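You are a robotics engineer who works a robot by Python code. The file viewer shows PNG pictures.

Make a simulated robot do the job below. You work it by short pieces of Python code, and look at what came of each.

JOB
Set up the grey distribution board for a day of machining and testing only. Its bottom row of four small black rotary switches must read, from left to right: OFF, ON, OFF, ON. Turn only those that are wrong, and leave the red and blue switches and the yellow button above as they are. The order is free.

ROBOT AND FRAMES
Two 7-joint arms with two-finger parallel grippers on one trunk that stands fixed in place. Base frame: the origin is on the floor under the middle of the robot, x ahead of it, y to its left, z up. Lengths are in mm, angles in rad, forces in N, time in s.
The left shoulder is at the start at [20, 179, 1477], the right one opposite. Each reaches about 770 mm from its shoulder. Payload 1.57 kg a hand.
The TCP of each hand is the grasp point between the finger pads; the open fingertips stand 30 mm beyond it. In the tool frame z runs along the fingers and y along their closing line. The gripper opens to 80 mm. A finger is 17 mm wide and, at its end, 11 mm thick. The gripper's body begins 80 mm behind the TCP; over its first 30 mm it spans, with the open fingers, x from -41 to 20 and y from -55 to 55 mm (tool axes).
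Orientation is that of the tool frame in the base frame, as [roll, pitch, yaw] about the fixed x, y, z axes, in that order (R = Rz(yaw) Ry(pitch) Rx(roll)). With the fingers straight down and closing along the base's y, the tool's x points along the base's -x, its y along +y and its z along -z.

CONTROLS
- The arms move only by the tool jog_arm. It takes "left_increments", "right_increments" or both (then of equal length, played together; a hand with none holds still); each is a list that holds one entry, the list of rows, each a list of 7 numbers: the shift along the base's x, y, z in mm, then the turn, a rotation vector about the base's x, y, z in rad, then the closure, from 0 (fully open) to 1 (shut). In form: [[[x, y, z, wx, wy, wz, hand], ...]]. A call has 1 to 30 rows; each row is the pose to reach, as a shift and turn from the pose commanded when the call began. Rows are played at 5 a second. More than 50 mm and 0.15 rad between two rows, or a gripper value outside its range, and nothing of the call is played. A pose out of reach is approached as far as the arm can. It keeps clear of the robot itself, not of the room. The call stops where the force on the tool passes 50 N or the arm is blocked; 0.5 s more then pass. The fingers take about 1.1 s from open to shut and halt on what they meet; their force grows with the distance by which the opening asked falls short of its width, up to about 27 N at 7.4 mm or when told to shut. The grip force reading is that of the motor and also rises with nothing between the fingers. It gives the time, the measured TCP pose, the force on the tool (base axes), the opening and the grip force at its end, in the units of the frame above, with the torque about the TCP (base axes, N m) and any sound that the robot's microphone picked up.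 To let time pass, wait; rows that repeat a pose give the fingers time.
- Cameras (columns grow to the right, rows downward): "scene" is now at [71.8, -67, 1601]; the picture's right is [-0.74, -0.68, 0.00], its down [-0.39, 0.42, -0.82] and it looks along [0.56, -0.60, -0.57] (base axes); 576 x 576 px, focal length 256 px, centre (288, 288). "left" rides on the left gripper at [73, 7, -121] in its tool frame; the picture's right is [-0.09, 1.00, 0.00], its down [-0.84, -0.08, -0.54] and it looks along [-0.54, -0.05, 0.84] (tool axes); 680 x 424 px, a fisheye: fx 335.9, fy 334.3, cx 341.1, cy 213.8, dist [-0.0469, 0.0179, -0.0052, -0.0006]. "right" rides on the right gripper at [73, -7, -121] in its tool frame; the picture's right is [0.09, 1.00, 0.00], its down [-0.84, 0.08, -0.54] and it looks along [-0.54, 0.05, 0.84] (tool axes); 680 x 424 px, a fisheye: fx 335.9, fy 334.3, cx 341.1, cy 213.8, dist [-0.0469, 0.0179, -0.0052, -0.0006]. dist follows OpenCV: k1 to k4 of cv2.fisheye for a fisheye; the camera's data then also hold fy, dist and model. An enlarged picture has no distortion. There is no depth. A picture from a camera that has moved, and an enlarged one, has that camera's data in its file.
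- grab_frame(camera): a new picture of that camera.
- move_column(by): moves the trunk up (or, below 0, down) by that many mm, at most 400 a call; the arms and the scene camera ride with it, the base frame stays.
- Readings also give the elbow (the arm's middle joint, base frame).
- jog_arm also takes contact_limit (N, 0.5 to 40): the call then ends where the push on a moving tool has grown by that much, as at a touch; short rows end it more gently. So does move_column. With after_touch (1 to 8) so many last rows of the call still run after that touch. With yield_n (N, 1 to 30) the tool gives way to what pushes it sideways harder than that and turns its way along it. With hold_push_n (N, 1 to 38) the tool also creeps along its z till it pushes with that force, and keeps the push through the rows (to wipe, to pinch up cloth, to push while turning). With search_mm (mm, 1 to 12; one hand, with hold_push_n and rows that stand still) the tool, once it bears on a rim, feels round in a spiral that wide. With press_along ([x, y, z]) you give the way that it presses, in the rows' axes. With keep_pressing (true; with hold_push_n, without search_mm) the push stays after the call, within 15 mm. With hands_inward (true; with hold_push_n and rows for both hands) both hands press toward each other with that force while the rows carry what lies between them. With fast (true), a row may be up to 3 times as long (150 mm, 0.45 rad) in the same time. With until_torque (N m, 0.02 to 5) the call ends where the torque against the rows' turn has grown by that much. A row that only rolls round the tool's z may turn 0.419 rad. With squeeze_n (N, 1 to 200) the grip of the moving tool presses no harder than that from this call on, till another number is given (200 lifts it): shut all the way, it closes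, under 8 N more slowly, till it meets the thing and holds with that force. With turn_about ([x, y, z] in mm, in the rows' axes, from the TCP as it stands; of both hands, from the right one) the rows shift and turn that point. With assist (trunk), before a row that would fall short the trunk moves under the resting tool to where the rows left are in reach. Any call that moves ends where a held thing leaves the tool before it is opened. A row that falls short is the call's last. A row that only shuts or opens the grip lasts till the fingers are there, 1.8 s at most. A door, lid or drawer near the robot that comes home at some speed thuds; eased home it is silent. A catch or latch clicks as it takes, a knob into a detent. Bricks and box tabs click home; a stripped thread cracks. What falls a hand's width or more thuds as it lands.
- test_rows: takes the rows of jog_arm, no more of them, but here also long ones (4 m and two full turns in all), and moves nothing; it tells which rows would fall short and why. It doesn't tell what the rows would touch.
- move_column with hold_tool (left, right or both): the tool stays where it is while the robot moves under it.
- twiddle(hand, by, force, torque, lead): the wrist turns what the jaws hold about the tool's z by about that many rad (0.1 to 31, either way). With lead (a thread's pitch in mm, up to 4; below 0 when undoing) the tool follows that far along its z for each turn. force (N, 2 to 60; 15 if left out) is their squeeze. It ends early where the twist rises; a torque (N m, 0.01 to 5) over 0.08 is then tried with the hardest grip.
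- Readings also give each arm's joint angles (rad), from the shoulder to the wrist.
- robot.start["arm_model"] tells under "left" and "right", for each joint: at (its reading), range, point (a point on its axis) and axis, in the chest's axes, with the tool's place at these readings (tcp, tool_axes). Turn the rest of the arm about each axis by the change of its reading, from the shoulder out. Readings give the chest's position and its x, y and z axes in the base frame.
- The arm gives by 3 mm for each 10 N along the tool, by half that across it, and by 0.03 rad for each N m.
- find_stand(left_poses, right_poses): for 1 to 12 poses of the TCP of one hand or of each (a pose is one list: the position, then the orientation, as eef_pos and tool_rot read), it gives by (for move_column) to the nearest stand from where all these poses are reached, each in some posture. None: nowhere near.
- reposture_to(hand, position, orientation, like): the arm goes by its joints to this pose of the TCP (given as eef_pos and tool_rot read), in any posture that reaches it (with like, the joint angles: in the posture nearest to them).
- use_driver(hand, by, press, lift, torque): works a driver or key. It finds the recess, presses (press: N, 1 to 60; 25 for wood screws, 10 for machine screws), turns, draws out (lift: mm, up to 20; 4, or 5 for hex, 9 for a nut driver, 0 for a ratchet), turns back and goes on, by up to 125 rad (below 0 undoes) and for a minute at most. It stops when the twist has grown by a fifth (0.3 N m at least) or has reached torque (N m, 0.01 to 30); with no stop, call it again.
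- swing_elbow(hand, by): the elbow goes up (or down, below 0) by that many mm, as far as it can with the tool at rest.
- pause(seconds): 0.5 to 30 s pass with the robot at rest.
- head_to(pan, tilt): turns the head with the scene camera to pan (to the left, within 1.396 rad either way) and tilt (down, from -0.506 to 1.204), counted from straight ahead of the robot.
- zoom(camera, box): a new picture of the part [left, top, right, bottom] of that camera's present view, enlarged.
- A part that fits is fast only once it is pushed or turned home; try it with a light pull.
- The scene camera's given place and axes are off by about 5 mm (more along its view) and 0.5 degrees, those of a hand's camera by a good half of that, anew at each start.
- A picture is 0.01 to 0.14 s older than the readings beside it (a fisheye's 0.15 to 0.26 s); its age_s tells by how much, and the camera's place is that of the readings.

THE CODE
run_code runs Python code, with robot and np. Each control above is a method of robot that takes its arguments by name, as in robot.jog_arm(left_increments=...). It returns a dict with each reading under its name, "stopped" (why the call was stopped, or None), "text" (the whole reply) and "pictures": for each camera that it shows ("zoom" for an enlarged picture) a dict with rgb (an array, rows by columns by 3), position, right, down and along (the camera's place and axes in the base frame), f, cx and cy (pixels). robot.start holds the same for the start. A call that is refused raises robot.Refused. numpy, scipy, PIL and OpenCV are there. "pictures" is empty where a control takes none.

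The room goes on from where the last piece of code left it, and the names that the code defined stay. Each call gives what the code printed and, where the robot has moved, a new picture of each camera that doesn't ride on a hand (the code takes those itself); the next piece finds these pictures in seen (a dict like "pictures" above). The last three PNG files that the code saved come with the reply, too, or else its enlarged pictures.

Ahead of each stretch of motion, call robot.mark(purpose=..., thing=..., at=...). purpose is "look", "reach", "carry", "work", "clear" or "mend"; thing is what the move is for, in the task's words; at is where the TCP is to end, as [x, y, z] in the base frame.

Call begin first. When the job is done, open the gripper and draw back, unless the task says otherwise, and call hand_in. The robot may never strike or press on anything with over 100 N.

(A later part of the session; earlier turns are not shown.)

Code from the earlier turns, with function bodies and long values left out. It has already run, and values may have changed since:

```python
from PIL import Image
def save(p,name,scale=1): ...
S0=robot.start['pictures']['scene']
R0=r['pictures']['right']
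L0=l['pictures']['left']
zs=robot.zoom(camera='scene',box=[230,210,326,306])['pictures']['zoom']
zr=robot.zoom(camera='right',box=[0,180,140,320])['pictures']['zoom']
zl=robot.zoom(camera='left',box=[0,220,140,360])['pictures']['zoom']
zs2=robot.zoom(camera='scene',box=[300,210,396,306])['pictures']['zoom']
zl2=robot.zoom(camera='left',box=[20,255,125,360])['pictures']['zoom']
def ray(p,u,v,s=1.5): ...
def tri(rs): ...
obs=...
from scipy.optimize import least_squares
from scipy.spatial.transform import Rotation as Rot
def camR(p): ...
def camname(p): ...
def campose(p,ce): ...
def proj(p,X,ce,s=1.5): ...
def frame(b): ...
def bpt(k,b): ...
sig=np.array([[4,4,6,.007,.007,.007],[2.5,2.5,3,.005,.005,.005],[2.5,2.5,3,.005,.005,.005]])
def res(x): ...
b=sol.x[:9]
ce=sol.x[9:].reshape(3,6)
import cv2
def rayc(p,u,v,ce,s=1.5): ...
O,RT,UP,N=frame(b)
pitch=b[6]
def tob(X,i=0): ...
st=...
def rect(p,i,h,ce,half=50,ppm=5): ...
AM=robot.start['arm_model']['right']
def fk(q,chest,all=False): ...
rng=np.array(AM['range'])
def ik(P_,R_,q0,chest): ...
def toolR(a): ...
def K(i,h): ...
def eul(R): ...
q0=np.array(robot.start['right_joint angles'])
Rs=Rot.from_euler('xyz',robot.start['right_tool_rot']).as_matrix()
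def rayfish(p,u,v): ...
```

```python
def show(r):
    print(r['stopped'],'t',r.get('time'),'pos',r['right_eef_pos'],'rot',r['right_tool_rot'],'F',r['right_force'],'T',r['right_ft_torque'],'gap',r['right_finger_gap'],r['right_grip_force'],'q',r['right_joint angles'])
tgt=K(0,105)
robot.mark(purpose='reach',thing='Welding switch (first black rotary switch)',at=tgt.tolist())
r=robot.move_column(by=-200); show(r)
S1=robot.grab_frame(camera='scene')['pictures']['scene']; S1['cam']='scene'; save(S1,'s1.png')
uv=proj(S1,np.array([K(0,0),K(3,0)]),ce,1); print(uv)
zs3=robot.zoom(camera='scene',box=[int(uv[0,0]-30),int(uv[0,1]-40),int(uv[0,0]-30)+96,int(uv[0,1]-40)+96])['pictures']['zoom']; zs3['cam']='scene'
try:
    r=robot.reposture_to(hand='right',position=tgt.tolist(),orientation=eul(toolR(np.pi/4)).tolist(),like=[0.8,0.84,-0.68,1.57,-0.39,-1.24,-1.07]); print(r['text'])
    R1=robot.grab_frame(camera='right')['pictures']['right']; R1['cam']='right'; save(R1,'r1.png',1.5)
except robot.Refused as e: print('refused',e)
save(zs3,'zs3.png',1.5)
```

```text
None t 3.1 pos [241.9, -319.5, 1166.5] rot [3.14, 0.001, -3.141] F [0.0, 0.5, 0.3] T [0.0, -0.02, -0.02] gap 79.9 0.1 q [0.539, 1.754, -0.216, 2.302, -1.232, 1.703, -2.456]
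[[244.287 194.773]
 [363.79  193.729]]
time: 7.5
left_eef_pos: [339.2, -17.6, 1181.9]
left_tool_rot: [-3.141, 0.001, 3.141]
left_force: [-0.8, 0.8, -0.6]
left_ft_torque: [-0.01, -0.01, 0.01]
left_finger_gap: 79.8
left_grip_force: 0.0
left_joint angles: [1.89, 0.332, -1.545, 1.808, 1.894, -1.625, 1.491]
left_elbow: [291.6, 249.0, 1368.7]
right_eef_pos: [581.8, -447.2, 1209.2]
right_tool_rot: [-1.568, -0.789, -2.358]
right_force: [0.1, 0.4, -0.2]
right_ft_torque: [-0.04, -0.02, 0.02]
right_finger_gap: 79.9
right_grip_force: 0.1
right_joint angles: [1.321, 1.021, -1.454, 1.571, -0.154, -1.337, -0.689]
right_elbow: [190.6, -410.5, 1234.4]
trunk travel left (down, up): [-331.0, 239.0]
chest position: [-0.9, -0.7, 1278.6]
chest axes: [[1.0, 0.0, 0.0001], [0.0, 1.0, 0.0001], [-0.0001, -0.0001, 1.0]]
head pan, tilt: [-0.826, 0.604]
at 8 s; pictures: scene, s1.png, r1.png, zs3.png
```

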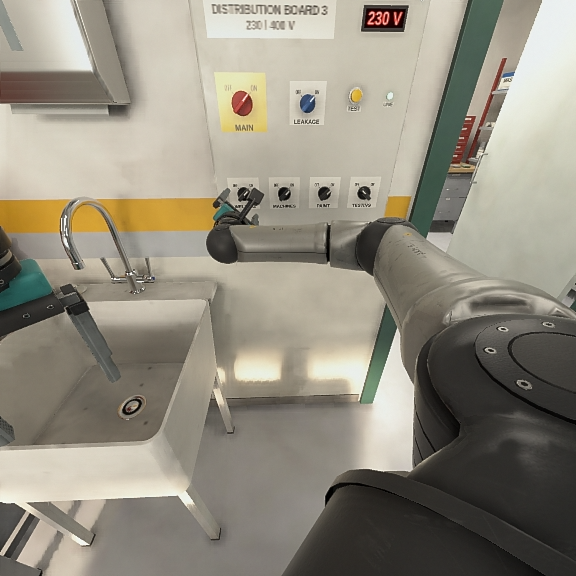

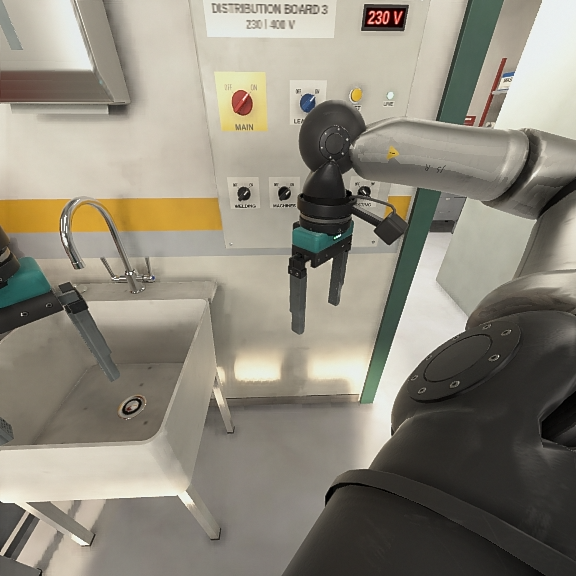

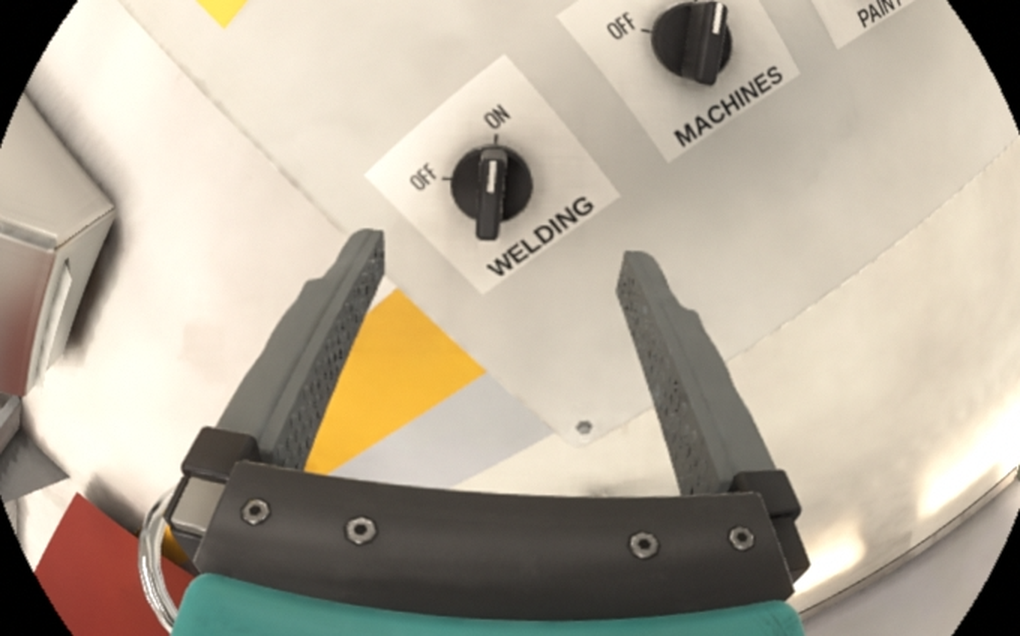

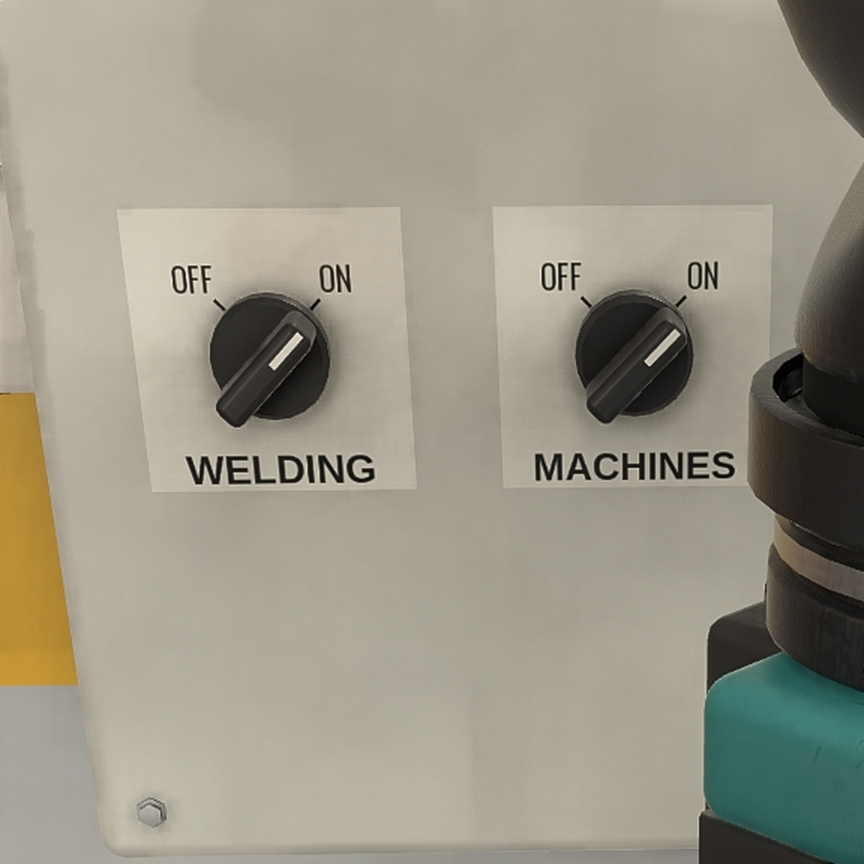

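```python
cur=r
def Z(cam,box,name=None):
    p=robot.zoom(camera=cam,box=box)['pictures']['zoom']; p['cam']=cam
    if name: save(p,name,1.5)
    return p
zr1=Z('right',[230,15,430,215],'zr1.png')
zs4=Z('scene',[295,165,391,261],'zs4.png')
zr1b=Z('right',[360,0,660,300],'zr1b.png')
print(zr1['rgb'].shape,{k:v for k,v in zr1.items() if k!='rgb'})
for k in ['W_TL','W_TR','W_BR','W_BL']: print(k,proj(zr1,bpt(k,b),ce),proj(zs3,bpt(k,b),ce))
```

```text
(680, 680, 3) {'position': array([ 464.2, -396.1, 1266.4]), 'right': array([-0.545, -0.545, -0.637]), 'down': array([-0.004,  0.761, -0.648]), 'along': array([ 0.838, -0.351, -0.417]), 'f': 931.5, 'cx': 380.4, 'cy': 676.5, 'age_s': 0.204, 'cam': 'right'}
W_TL [190.478 629.533] [117.855 222.627]
W_TR [594.713 252.896] [400.204 220.725]
W_BR [915.317 698.414] [417.193 501.943]
W_BL [530.748 974.166] [153.394 504.743]
at 8 s; pictures: zr1.png, zs4.png, zr1b.png
```

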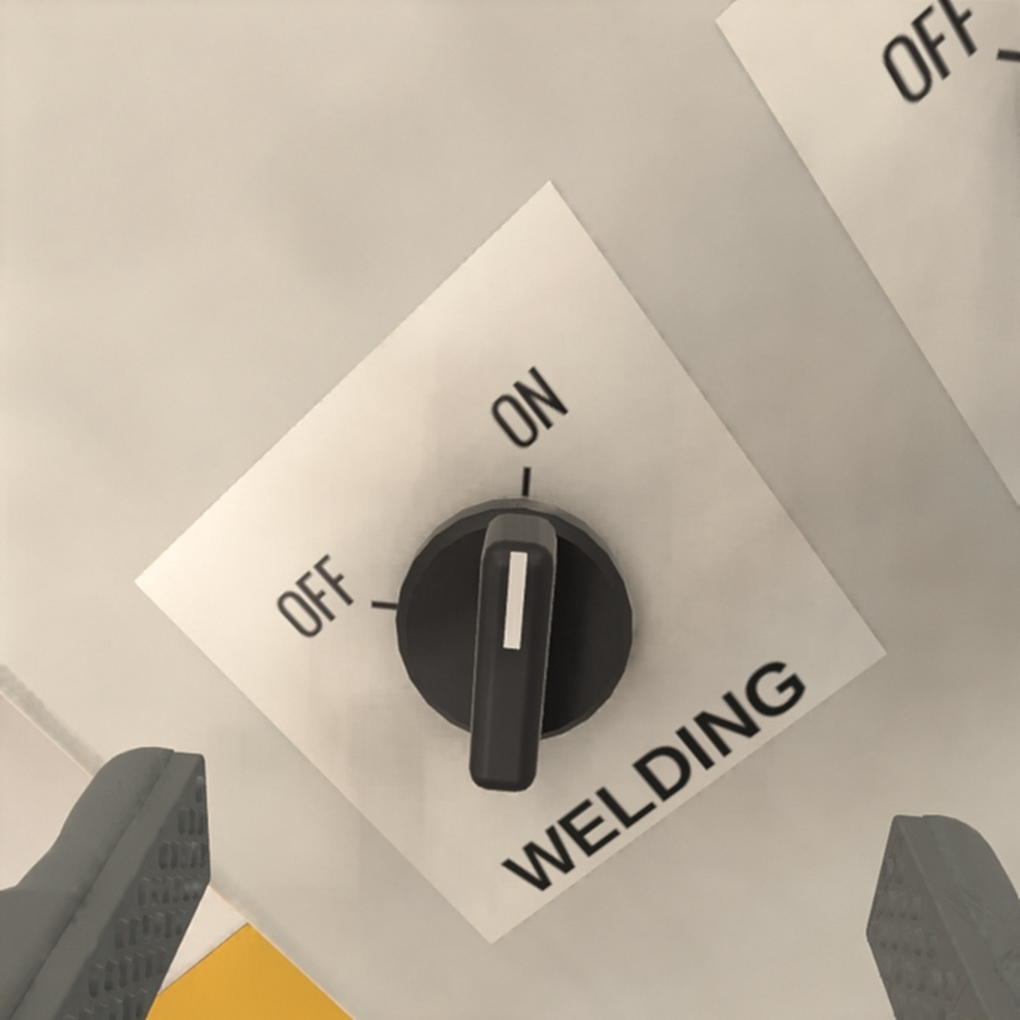

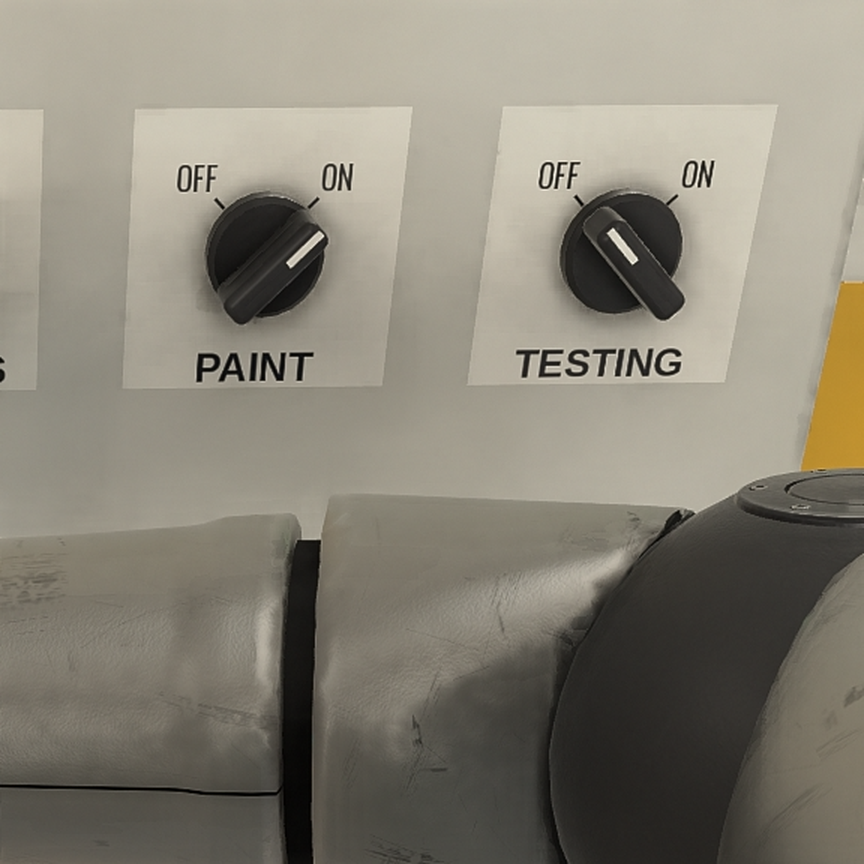

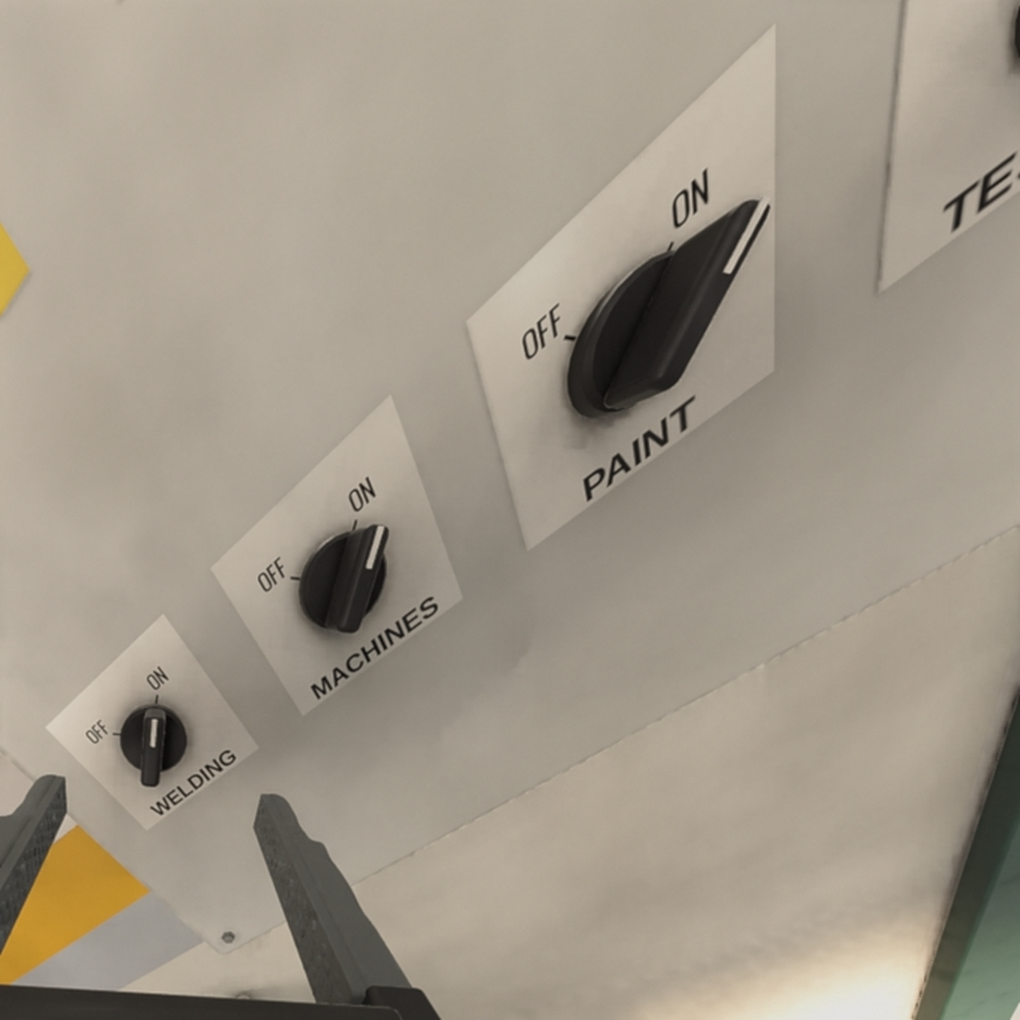

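```python
def add(p,d):
    for k,(u,v) in d.items(): obs.setdefault(k,[]).append((p,u,v))
add(zr1,{'W_TL':(135,581),'W_TR':(550,180),'W_BR':(887,654),'W_BL':(492,944),'M_TL':(715,20)})
add(zs3,{'W_TL':(117,209),'W_TR':(400,207),'W_BR':(417,489),'W_BL':(152,492),'M_TL':(493,206),'M_TR':(773,205),'M_BL':(504,488),'scrL':(151,811)})
add(zs4,{'P_TL':(135,108),'P_TR':(413,106),'P_BR':(382,386),'P_BL':(122,389),'T_TL':(503,106),'T_TR':(778,104),'T_BR':(724,382),'T_BL':(468,385),'M_TR':(43,109),'M_BR':(36,390)})
add(zr1b,{'M_TR':(391,395),'M_BR':(463,599),'M_BL':(304,715),'P_TL':(467,322),'P_TR':(776,23),'P_BR':(774,371),'P_BL':(528,550),'T_BL':(878,294),'scrL':(228,937)})
obs['T_TL']=[o for o in obs['T_TL'] if o[0] is not zl]
def pose(r): return np.array(r['right_eef_pos'],float),Rot.from_euler('xyz',r['right_tool_rot']).as_matrix()
tips=[(zr1,pose(cur),[(1,-1,203,755),(-1,-1,210,880),(1,1,893,817),(-1,1,866,935)],79.9)]
def res(x,usetips=True):
    b=x[:9]; ce=x[9:27].reshape(3,6); r=[]
    for k,o in obs.items():
        for p,u,v in o: r+=list((proj(p,bpt(k,b),ce)-[u,v])/(3 if p is zr1b else 2))
    for p,(tp,tR),L,g in tips:
        for sx,sy,u,v in L: r+=list((proj(p,tp+tR@np.array([sx*x[27],sy*g/2,30]),ce)-[u,v])/(8 if usetips else 1000))
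    return np.r_[r,(ce/sig).ravel()]
for ut in (False,True):
    sol=least_squares(res,np.r_[b,ce.ravel(),7],x_scale='jac',args=(ut,)); 
    print(sol.x[:9],sol.x[27]);print(sol.x[9:27].reshape(3,6));print(sol.cost,res(sol.x)[-26:-18]*8)
    cov=np.linalg.inv(sol.jac.T@sol.jac); print(np.sqrt(np.diag(cov))[:9])
print(sol.fun)
```

```text
[ 648.585 -514.492 1218.223   -0.787   82.648   82.839  109.962  219.768 -148.919] 7.9697087377797535
[[ 0.14   1.852 -2.759  0.003 -0.001 -0.002]
 [-2.654  2.142 -0.229 -0.004 -0.004 -0.005]
 [ 2.352  1.323 -0.722 -0.003  0.003  0.001]]
8.471267252613636 [ 1.975 -2.673  1.504 -3.742 -0.923 -6.594 -1.931 -6.674]
[1.956 0.637 1.314 0.003 0.211 0.216 0.219 0.504 0.536]
[ 648.405 -514.675 1218.56    -0.786   82.668   82.852  109.98   219.793 -148.919] 8.021987912521983
[[ 0.603  1.739 -2.94   0.003 -0.001 -0.002]
 [-2.771  2.128 -0.434 -0.004 -0.004 -0.005]
 [ 2.508  0.867 -1.048 -0.004  0.003 -0.   ]]
8.915430554497766 [ 2.304  0.431  1.832 -0.293 -1.815 -3.319 -2.953 -3.053]
[1.182 0.557 0.61  0.003 0.209 0.215 0.212 0.501 0.535]
[-0.127  0.53   0.114 -0.502 -0.106 -0.014 -0.217 -0.065  0.097  0.149 -0.904 -0.076 -0.338  0.477 -0.14  -0.057 -0.075  0.201  0.463 -0.446  0.122
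 -0.158 -0.115 -0.051  0.024 -0.198 -0.528 -0.112  0.057 -0.378  0.026 -0.117 -0.028  0.03   0.279  0.275  0.44   0.115 -0.104  0.117  0.065  0.01
 -0.11   0.142 -0.094 -0.022 -0.336  0.331 -0.607 -0.326  0.457  0.143  0.631 -0.201  0.029 -0.08   0.036 -0.083 -0.002 -0.159  0.764  0.283  0.255
 -0.15  -0.177  0.497  0.026  0.426 -0.196  0.171  0.196  0.307 -0.16  -0.233 -0.103  0.3   -0.734 -0.386 -0.18   0.309  0.025 -0.138 -0.022  0.236
  0.416  0.44  -0.298 -0.05   0.191  0.065 -0.188  0.384  0.389 -0.02   0.093  0.261 -0.403 -0.459  0.126 -0.008 -0.462 -0.556  0.368  0.07   0.261
  0.033  0.25   0.145 -0.163  0.085  0.262 -0.196 -0.433  0.015 -0.043  0.215  0.044  0.181  0.041 -0.365  0.167  0.139 -0.12  -0.16   0.177 -0.175
 -0.005 -0.084  0.288  0.054  0.229 -0.037 -0.227 -0.415 -0.369 -0.382  0.151  0.435 -0.49   0.45  -0.192 -0.253 -1.108  0.851 -0.145 -0.742 -0.834
 -1.042  1.003  0.347 -0.349 -0.781  0.524 -0.027]
at 8 s; pictures: none, as the robot has not moved
```

```python
b=sol.x[:9]; ce=sol.x[9:27].reshape(3,6); O,RT,UP,N=frame(b); pitch=b[6]
st={'Wo':(0,[(zs,208,440),(zl2,773,433),(zr1,519,552),(zs3,299,336)]),'Wi':(0,[(zs,184,465),(zl2,814,424),(zr1,511,648),(zs3,273,367)]),
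'Po':(2,[(zl2,96,190),(zr,768,521),(zs4,321,234),(zr1b,765,204)]),'Pi':(2,[(zl2,162,186),(zr,809,518),(zs4,289,265),(zr1b,728,272)]),
'Mo':(1,[(zs3,676,333),(zr1b,380,528)]),'Mi':(1,[(zs3,648,363),(zr1b,370,568)])}
for k,(i,o) in st.items():
    X,e=tri([rayc(*a,ce) for a in o]); print(k,tob(X,i),e)
Image.fromarray(np.vstack([np.hstack([rect(zr1,0,0,ce),rect(zr1,0,7,ce),rect(zr1,0,25,ce)]),np.hstack([rect(zr1b,2,0,ce),rect(zr1b,2,7,ce),rect(zs4,3,26,ce)])])).save('rect.png')
```

```text
Wo [12.05  12.15  27.376] [0.4, 0.3, 0.2, 0.4]
Wi [ 2.976  2.942 26.902] [0.2, 0.3, 0.3, 0.4]
Po [12.6   11.498 26.912] [0.6, 0.4, 0.6, 0.5]
Pi [ 2.904  3.438 28.509] [0.3, 0.3, 0.2, 0.1]
Mo [11.537 11.955 27.848] [0.1, 0.1]
Mi [ 3.338  3.346 28.399] [0.2, 0.2]
at 8 s; pictures: rect.png
```

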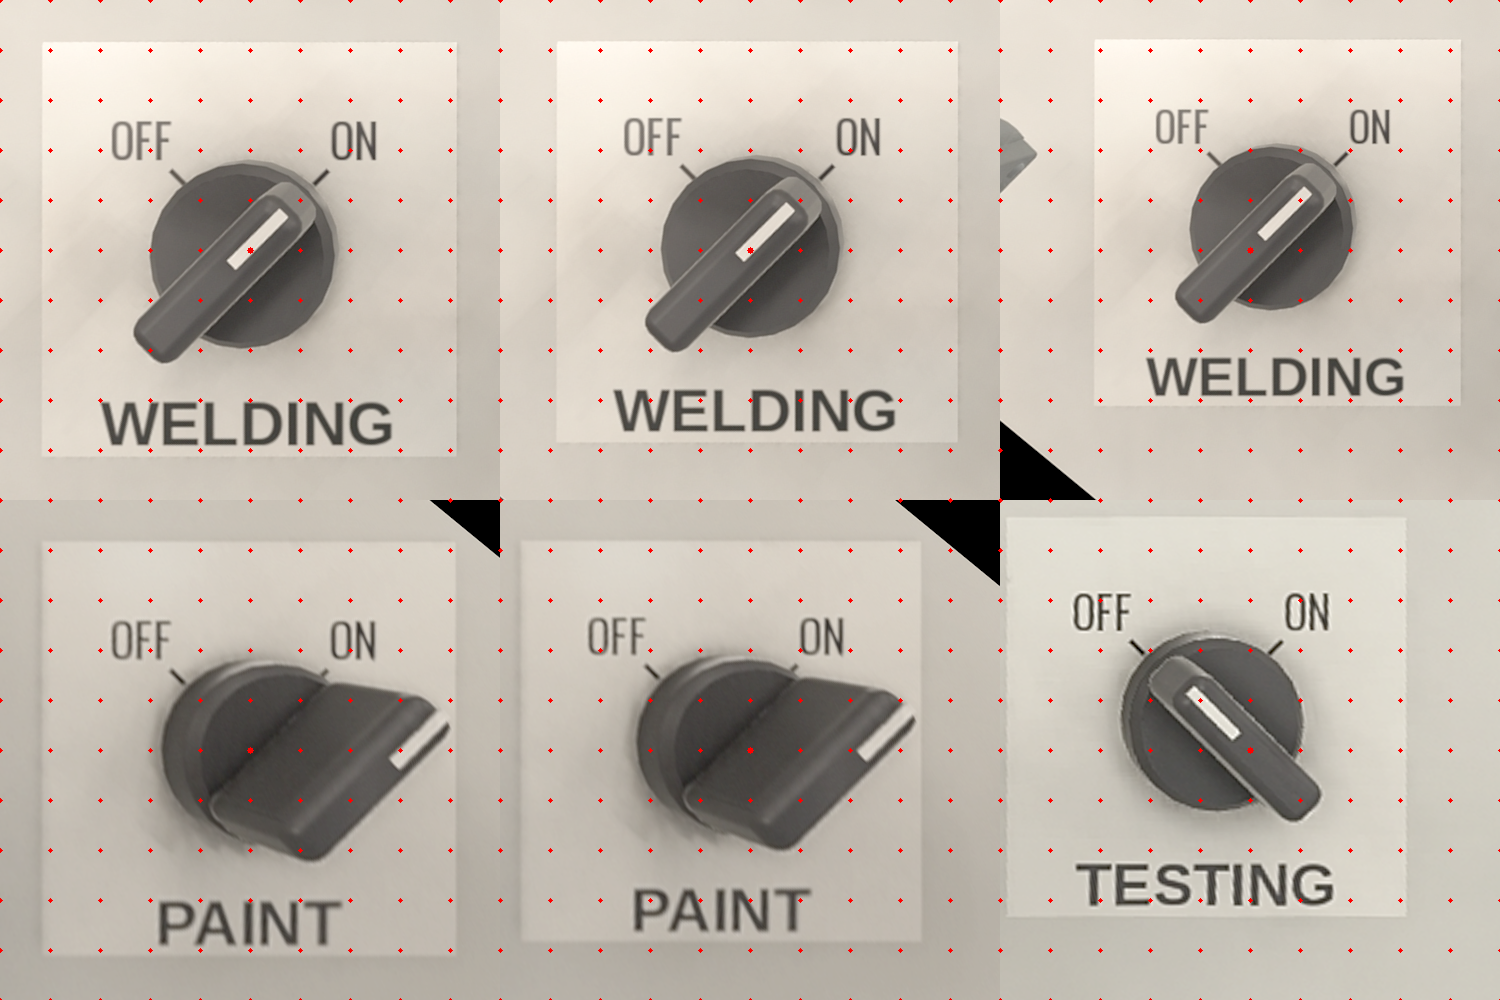

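```python
H=40.5
def sm(t): t=np.clip(t,0,1); return t*t*(3-2*t)
def rows_from(poses,p0,R0_):
    return [[*map(float,p-p0),*map(float,Rot.from_matrix(R@R0_.T).as_rotvec()),float(g)] for p,R,g in poses]
def state(r,i):
    p,R=pose(r); print('board',tob(p,i),'tip',tob(p+30*R[:,2],i),'roll',round(np.degrees(np.arctan2(R[:,0]@RT,R[:,0]@UP)),1),'F(rt,up,n)',np.array([RT,UP,N])@r['right_force'],'Tn',round(float(N@r['right_ft_torque']),3),'gap',r['right_finger_gap'],'grip',r['right_grip_force'],'stop',r['stopped'],'t',r['time'],'q',r['right_joint angles'])
    for k in r:
        if k not in robot.start and k!='pictures': print('  ',k,r[k])
p0,R0_=pose(cur); s0=tob(p0); print(s0)
n=8; poses=[]
for j in range(1,n+1):
    t=j/n; l=1-sm(t/0.6)
    poses.append((K(0,s0[2]+(H-s0[2])*sm(t))+l*(s0[0]*RT+s0[1]*UP),toolR(np.pi/4),0.6*min(1,t/0.6)))
rows=rows_from(poses,p0,R0_)
print(robot.test_rows(right_increments=[rows])['text'])
robot.mark(purpose='reach',thing='Welding switch (first black rotary switch)',at=K(0,H).tolist())
cur=robot.jog_arm(right_increments=[rows]); state(cur,0)
zr2=Z('right',[235,80,435,280],'zr2.png')
```

```text
[-0.519 -9.36  94.809]
every row is in reach
board [-0.998 -0.76  40.787] tip [-0.973 -0.701 10.787] roll 45.2 F(rt,up,n) [-0.422 -1.1   -2.405] Tn 0.007 gap 32.2 grip 0.1 stop None t 9.4 q [1.353, 0.942, -1.431, 1.286, -0.147, -1.127, -0.702]
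   right joints allow a turn about the tool's z of [6.283, -2.793]
at 9 s; pictures: scene, zr2.png
```

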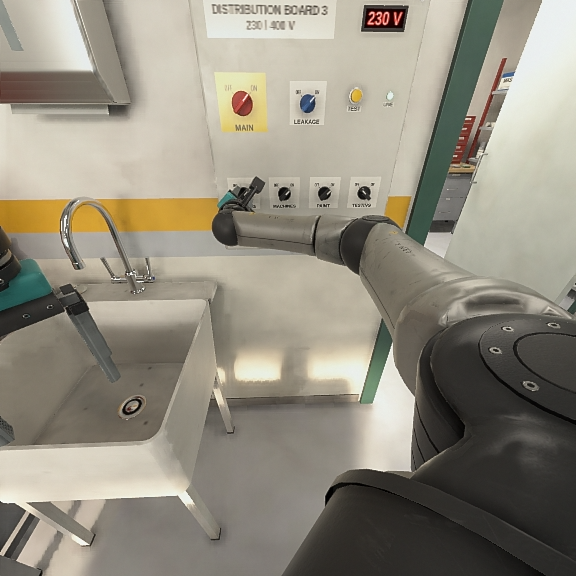

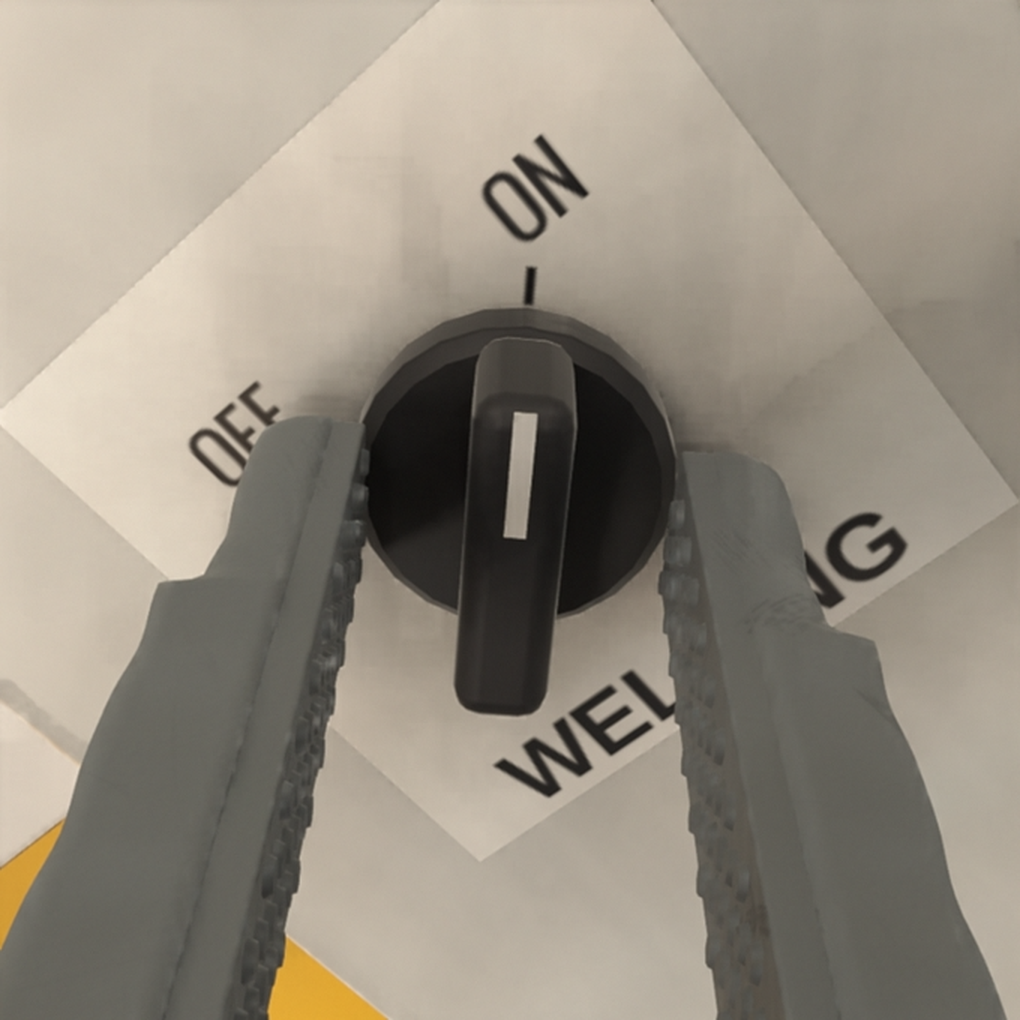

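```python
for k in ['W_TL','W_BR','W_BL']: print(k,proj(zr2,bpt(k,b),ce))
st={'Wo':(0,[(zr2,526,413),(zr1,519,552)]),'Wi':(0,[(zr2,515,538),(zr1,511,648)])}
for k,(i,o) in st.items():
    X,e=tri([rayc(*a,ce) for a in o]); print(k,tob(X,i),e)
add(zr2,{'W_BR':(1019,501),'W_BL':(481,862)})
tips.append((zr2,pose(cur),[(1,-1,364,424),(1,1,683,451)],32.2))
sol=least_squares(res,np.r_[b,ce.ravel(),8],x_scale='jac'); print(sol.x[:9],sol.x[27],sol.cost,sol.x[21:27],sol.fun[-30:-18]*8)
print(cur['text'])
```

```text
W_TL [ -6.044 401.361]
W_BR [1023.601  486.301]
W_BL [483.19  848.058]
Wo [14.285 14.56  39.408] [0.2, 0.2]
Wi [ 5.428  5.763 38.345] [0.1, 0.1]
[ 648.75  -513.959 1218.535   -0.78    82.423   82.871  109.886  219.562 -148.817] 7.680240791445868 33.14535429283599 [ 2.431 -0.238  0.001 -0.008  0.002 -0.003] [ 2.083  5.003  1.22  -0.562  1.824  3.302  1.151 -1.171  3.139 -4.933 -8.764 -5.09 ]
time: 9.4
left_eef_pos: [339.1, -17.2, 1182.0]
left_tool_rot: [-3.141, 0.0, 3.141]
left_force: [0.4, -0.9, -0.6]
left_ft_torque: [-0.01, 0.0, -0.02]
left_finger_gap: 79.8
left_grip_force: 0.0
left_joint angles: [1.89, 0.332, -1.545, 1.808, 1.895, -1.625, 1.489]
left_elbow: [291.6, 249.0, 1368.7]
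right_eef_pos: [620.3, -485.1, 1217.8]
right_tool_rot: [-1.568, -0.782, -2.36]
right_force: [-1.4, 2.0, -1.1]
right_ft_torque: [0.01, 0.0, 0.02]
right_finger_gap: 32.2
right_grip_force: 0.1
right_joint angles: [1.353, 0.942, -1.431, 1.286, -0.147, -1.127, -0.702]
right_elbow: [209.5, -400.0, 1238.8]
right joints allow a turn about the tool's z of: [6.283, -2.793]
trunk travel left (down, up): [-331.0, 239.0]
chest position: [-1.0, -0.4, 1278.5]
chest axes: [[1.0, 0.0, 0.0002], [0.0, 1.0, -0.0002], [-0.0002, 0.0002, 1.0]]
head pan, tilt: [-0.826, 0.604]
at 9 s; pictures: none, as the robot has not moved
```

```python
for k in ('W_BR','W_BL'): obs[k]=[o for o in obs[k] if o[0] is not zr2]
tips.pop()
print(zr2['position'],zr2['along'])
zr2=Z('right',[225,50,455,280],'zr2.png'); print(zr2['position'],zr2['along'])
for k in ['W_TL','W_TR','W_BR','W_BL']: print(k,proj(zr2,bpt(k,b),ce))
```

```text
[ 501.7 -433.4 1273.6] [ 0.841 -0.349 -0.413]
[ 501.7 -433.4 1273.6] [ 0.841 -0.349 -0.413]
W_TL [ 59.771 498.793]
W_TR [534.171  52.662]
W_BR [913.002 569.18 ]
W_BL [465.182 868.955]
at 9 s; pictures: zr2.png
```

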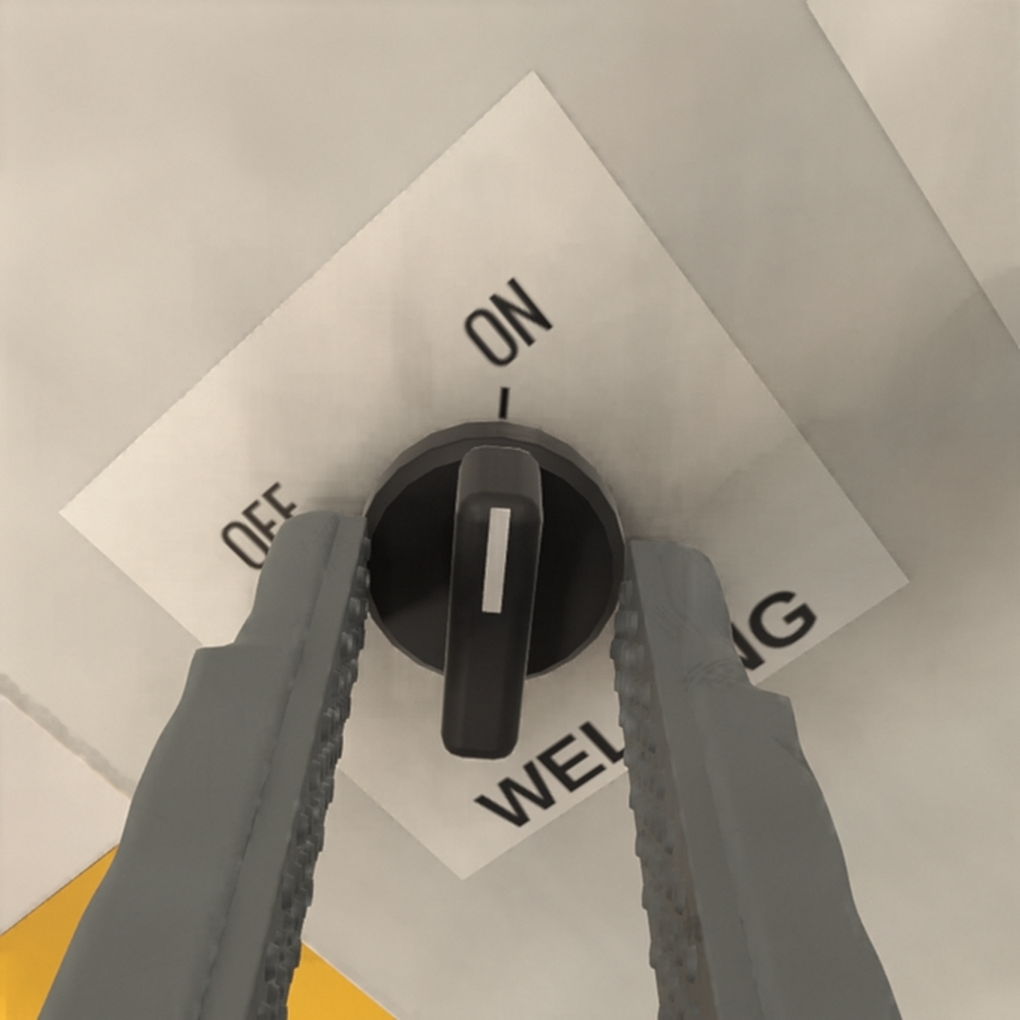

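```python
def local(p,d,r,i):
    def f(x):
        bb=b.copy(); bb[:3]+=x
        return np.concatenate([proj(p,bpt(k,bb),ce)-uv for k,uv in d.items()])
    s=least_squares(f,np.zeros(3)); tp,tR=pose(r)
    print('shift(rt,up,n)',np.array([RT,UP,N])@s.x,'res',s.fun,'knob in tool',(K(i,0)+s.x-tp)@tR)
    return s.x
d0=local(zr2,{'W_TL':(59,512),'W_TR':(533,70),'W_BR':(910,581),'W_BL':(463,880)},cur,0)
tp,tR=pose(cur)
print(proj(zr2,tp+tR@[8,-16.1,30],ce),proj(zr2,tp+tR@[8,16.1,30],ce))
```

```text
shift(rt,up,n) [-1.243 -1.117 -0.591] res [ 0.088  0.037 -0.978 -0.197  0.412  0.835  0.824 -0.73 ] knob in tool [-0.505  0.113 40.195]
[368.122 508.958] [621.157 530.438]
at 9 s; pictures: none, as the robot has not moved
```

```python
names={0:'Welding switch (first black rotary switch)',2:'Paint switch (third black rotary switch)',3:'Testing switch (fourth black rotary switch)'}
def grip_turn(i,ang):
    global cur
    robot.mark(purpose='work',thing=names[i],at=list(map(float,cur['right_eef_pos'])))
    cur=robot.jog_arm(right_increments=[[[0,0,0,0,0,0,1.0]]]); state(cur,i)
    if not (5<cur['right_finger_gap']<13) or np.linalg.norm(cur['right_force'])>15: print('check grip'); return
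    ax=pose(cur)[1][:,2]; n=8
    fr=[0.07,0.2,0.35,0.5,0.65,0.8,0.93,1.0]
    rows=[[0,0,0,*map(float,ax*ang*f),1.0] for f in fr]
    cur=robot.jog_arm(right_increments=[rows],until_torque=0.8); state(cur,i)
grip_turn(0,-np.pi/2)
print(cur['text'])
zr3=Z('right',[225,50,455,280],'zr3.png')
```

```text
board [-0.927 -0.46  40.858] tip [-0.903 -0.401 10.858] roll 45.1 F(rt,up,n) [-0.633 -0.4   -3.041] Tn -0.064 gap 9.9 grip 27.1 stop None t 10.2 q [1.353, 0.942, -1.431, 1.286, -0.147, -1.127, -0.703]
   left_mean force [0.15, -0.07, 0.11]
   right_mean force [-1.82, 1.68, -0.34]
   right joints allow a turn about the tool's z of [6.283, -2.793]
board [ 0.063  0.64  41.564] tip [ 0.048  0.762 11.564] roll -45.0 F(rt,up,n) [ 1.912  2.3   -3.039] Tn 0.007 gap 9.9 grip 26.9 stop None t 12.2 q [1.62, 0.939, -1.857, 1.293, -0.016, -1.138, -2.1]
   right joints allow a turn about the tool's z of [6.283, -1.222]
   heard click
time: 12.2
left_eef_pos: [338.7, -17.2, 1182.1]
left_tool_rot: [-3.141, 0.001, 3.141]
left_force: [0.3, 0.2, -0.5]
left_ft_torque: [0.02, 0.01, 0.02]
left_finger_gap: 79.8
left_grip_force: 0.1
left_joint angles: [1.895, 0.33, -1.539, 1.803, 1.902, -1.63, 1.487]
left_elbow: [288.7, 244.7, 1364.4]
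right_eef_pos: [619.0, -485.3, 1219.2]
right_tool_rot: [1.565, -0.786, 0.789]
right_force: [-3.5, 0.8, 2.3]
right_ft_torque: [0.02, 0.01, 0.27]
right_finger_gap: 9.9
right_grip_force: 26.9
right_joint angles: [1.62, 0.939, -1.857, 1.293, -0.016, -1.138, -2.1]
right_elbow: [212.6, -398.3, 1277.0]
right joints allow a turn about the tool's z of: [6.283, -1.222]
trunk travel left (down, up): [-331.0, 239.0]
chest position: [-0.9, -0.1, 1274.1]
chest axes: [[1.0, 0.0, 0.0006], [0.0, 1.0, -0.0002], [-0.0006, 0.0002, 1.0]]
head pan, tilt: [-0.826, 0.604]
heard: click
at 12 s; pictures: scene, zr3.png
```

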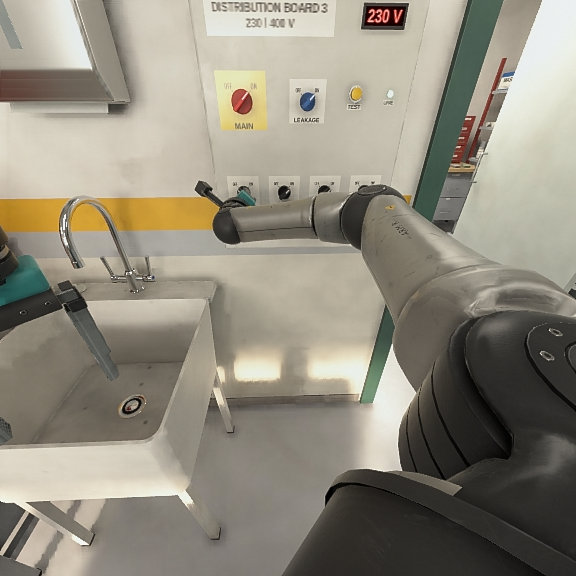

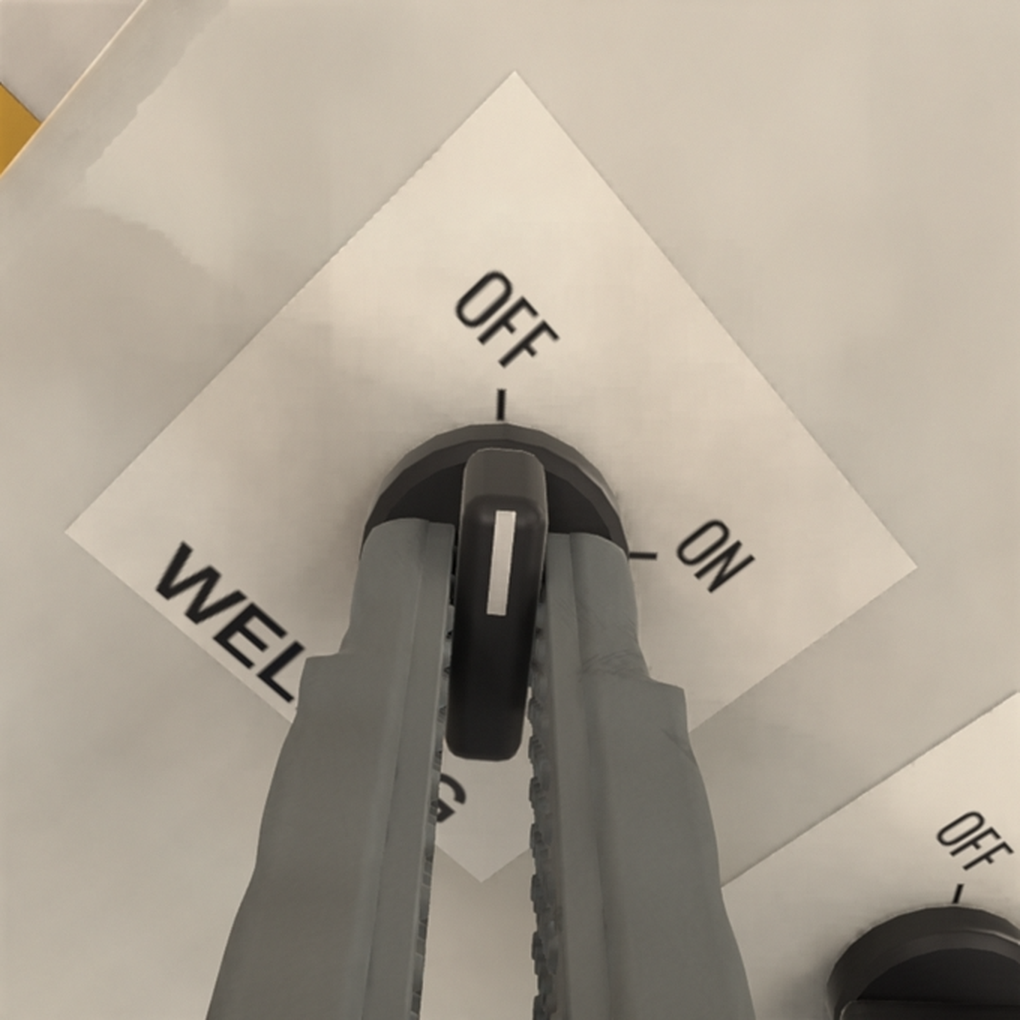

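```python
G=0.6; HB=72
def release(i,hb=HB):
    global cur
    robot.mark(purpose='clear',thing=names[i],at=K(i,hb).tolist())
    d=-N*(hb-H)
    rows=[[0,0,0,0,0,0,G]]+[[*map(float,d*f),0,0,0,G] for f in (0.25,0.65,1.0)]
    cur=robot.jog_arm(right_increments=[rows]); state(cur,i)
release(0)
Ra=toolR(-np.pi/4); pa=K(0,HB)
poses=[]; n=12
for j in range(1,n+1):
    t=j/n
    poses.append((K(2*sm(t),HB+16*np.sin(np.pi*t)),toolR(-np.pi/4+np.pi/2*t),G))
for h in (61,51,44,H): poses.append((K(2,h),toolR(np.pi/4),G))
rows=rows_from(poses,pa,Ra)
tt=robot.test_rows(right_increments=[rows])['text']; print(tt)
if 'every row is in reach' in tt and cur['stopped'] is None and tob(pose(cur)[0])[2]>68:
    robot.mark(purpose='reach',thing=names[2],at=K(2,H).tolist())
    cur=robot.jog_arm(right_increments=[rows]); state(cur,2)
zr4=Z('right',[225,50,455,280],'zr4.png')
```

```text
board [-1.531 -1.06  72.89 ] tip [-1.337 -0.938 42.891] roll -44.9 F(rt,up,n) [ 0.495 -0.3   -0.212] Tn 0.014 gap 31.9 grip 0.1 stop None t 13.9 q [1.625, 0.983, -1.854, 1.463, -0.021, -1.272, -2.11]
   right joints allow a turn about the tool's z of [6.283, -1.222]
every row is in reach
board [-1.684 -0.36  40.778] tip [-1.654 -0.578 10.779] roll 45.2 F(rt,up,n) [ 1.276 -0.7   -3.534] Tn -0.021 gap 31.8 grip 0.1 stop None t 17.4 q [1.47, 1.555, -1.663, 1.58, -0.175, -0.827, -0.524]
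   right joints allow a turn about the tool's z of [3.491, -2.443]
at 17 s; pictures: scene, zr4.png
```

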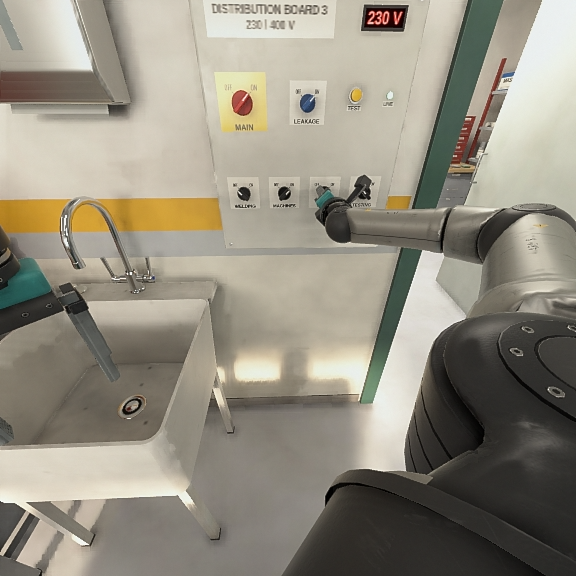

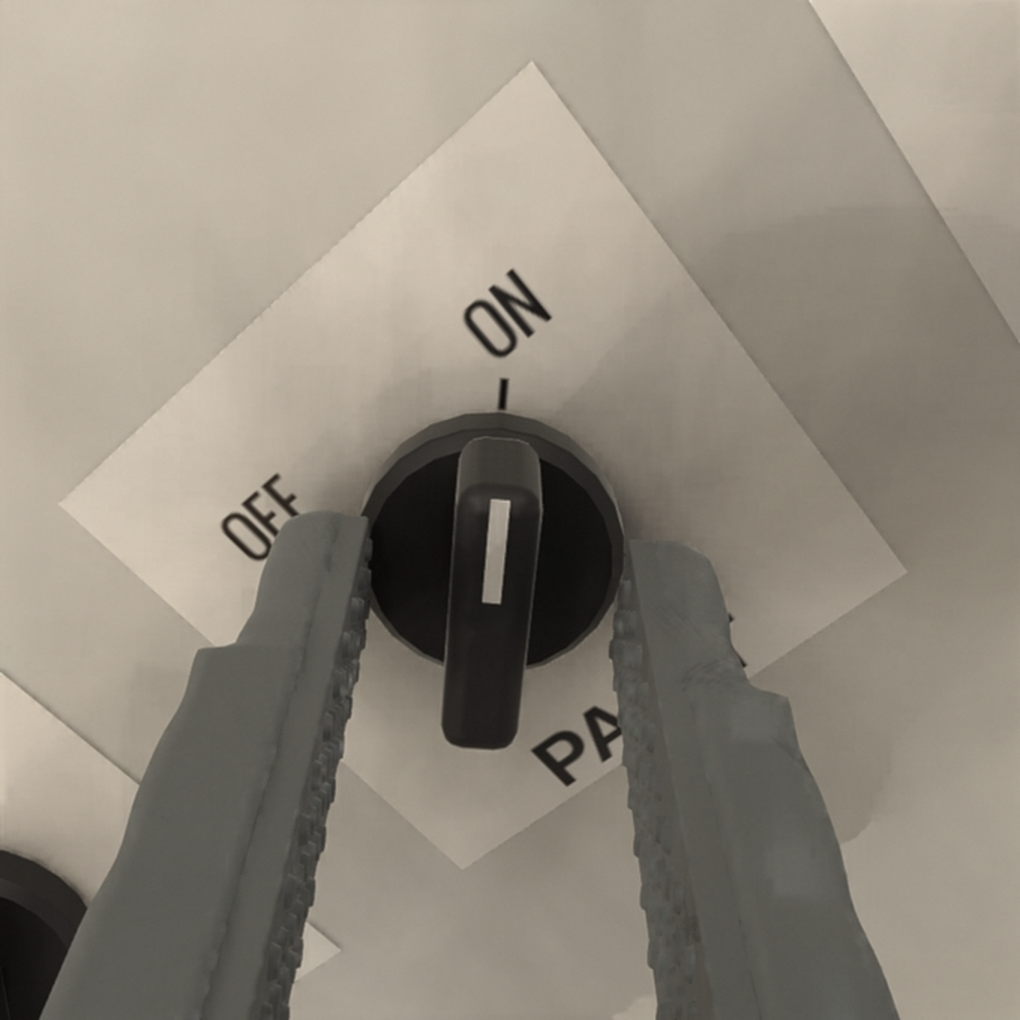

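```python
local(zr4,{'P_TL':(58,504),'P_TR':(532,61),'P_BR':(907,571),'P_BL':(463,869)},cur,2)
def grip_turn(i,ang,d=np.zeros(3)):
    global cur
    robot.mark(purpose='work',thing=names[i],at=list(map(float,cur['right_eef_pos']+d)))
    rows=[[*map(float,d),0,0,0,1.0]]
    if np.any(d): rows=[[*map(float,d),0,0,0,0.75]]+rows
    cur=robot.jog_arm(right_increments=[rows]); state(cur,i)
    if not (5<cur['right_finger_gap']<13) or np.linalg.norm(cur['right_force'])>15: print('check grip'); return
    fr=[0.07,0.2,0.35,0.5,0.65,0.8,0.93,1.0]
    rows=[[0,0,0,*map(float,N*ang*f),1.0] for f in fr]
    cur=robot.jog_arm(right_increments=[rows],until_torque=0.8); state(cur,i)
grip_turn(2,-np.pi/2,-N*1.3+0.3*(RT+UP)); H=41.8
zr5=Z('right',[225,50,455,280],'zr5.png')
```

```text
shift(rt,up,n) [-1.267  0.835  1.809] res [ 0.744 -1.447 -0.155 -0.174  0.14   1.561 -0.833  0.182] knob in tool [ 1.325 -0.802 42.577]
board [-1.684  0.04  40.919] tip [-1.604  0.014 10.919] roll 45.0 F(rt,up,n) [-1.769  2.3    0.776] Tn -0.007 gap 10.1 grip 26.5 stop None t 19.1 q [1.468, 1.555, -1.663, 1.583, -0.183, -0.834, -0.518]
   right joints allow a turn about the tool's z of [3.491, -2.443]
board [ 0.438 -0.56  41.059] tip [ 0.512 -0.438 11.059] roll -44.9 F(rt,up,n) [0.777 3.8   0.779] Tn 0.148 gap 10.1 grip 27.2 stop None t 21.1 q [1.422, 1.56, -1.621, 1.581, -0.195, -0.827, -2.08]
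   right joints allow a turn about the tool's z of [5.061, -0.873]
   heard click
at 21 s; pictures: scene, zr5.png
```

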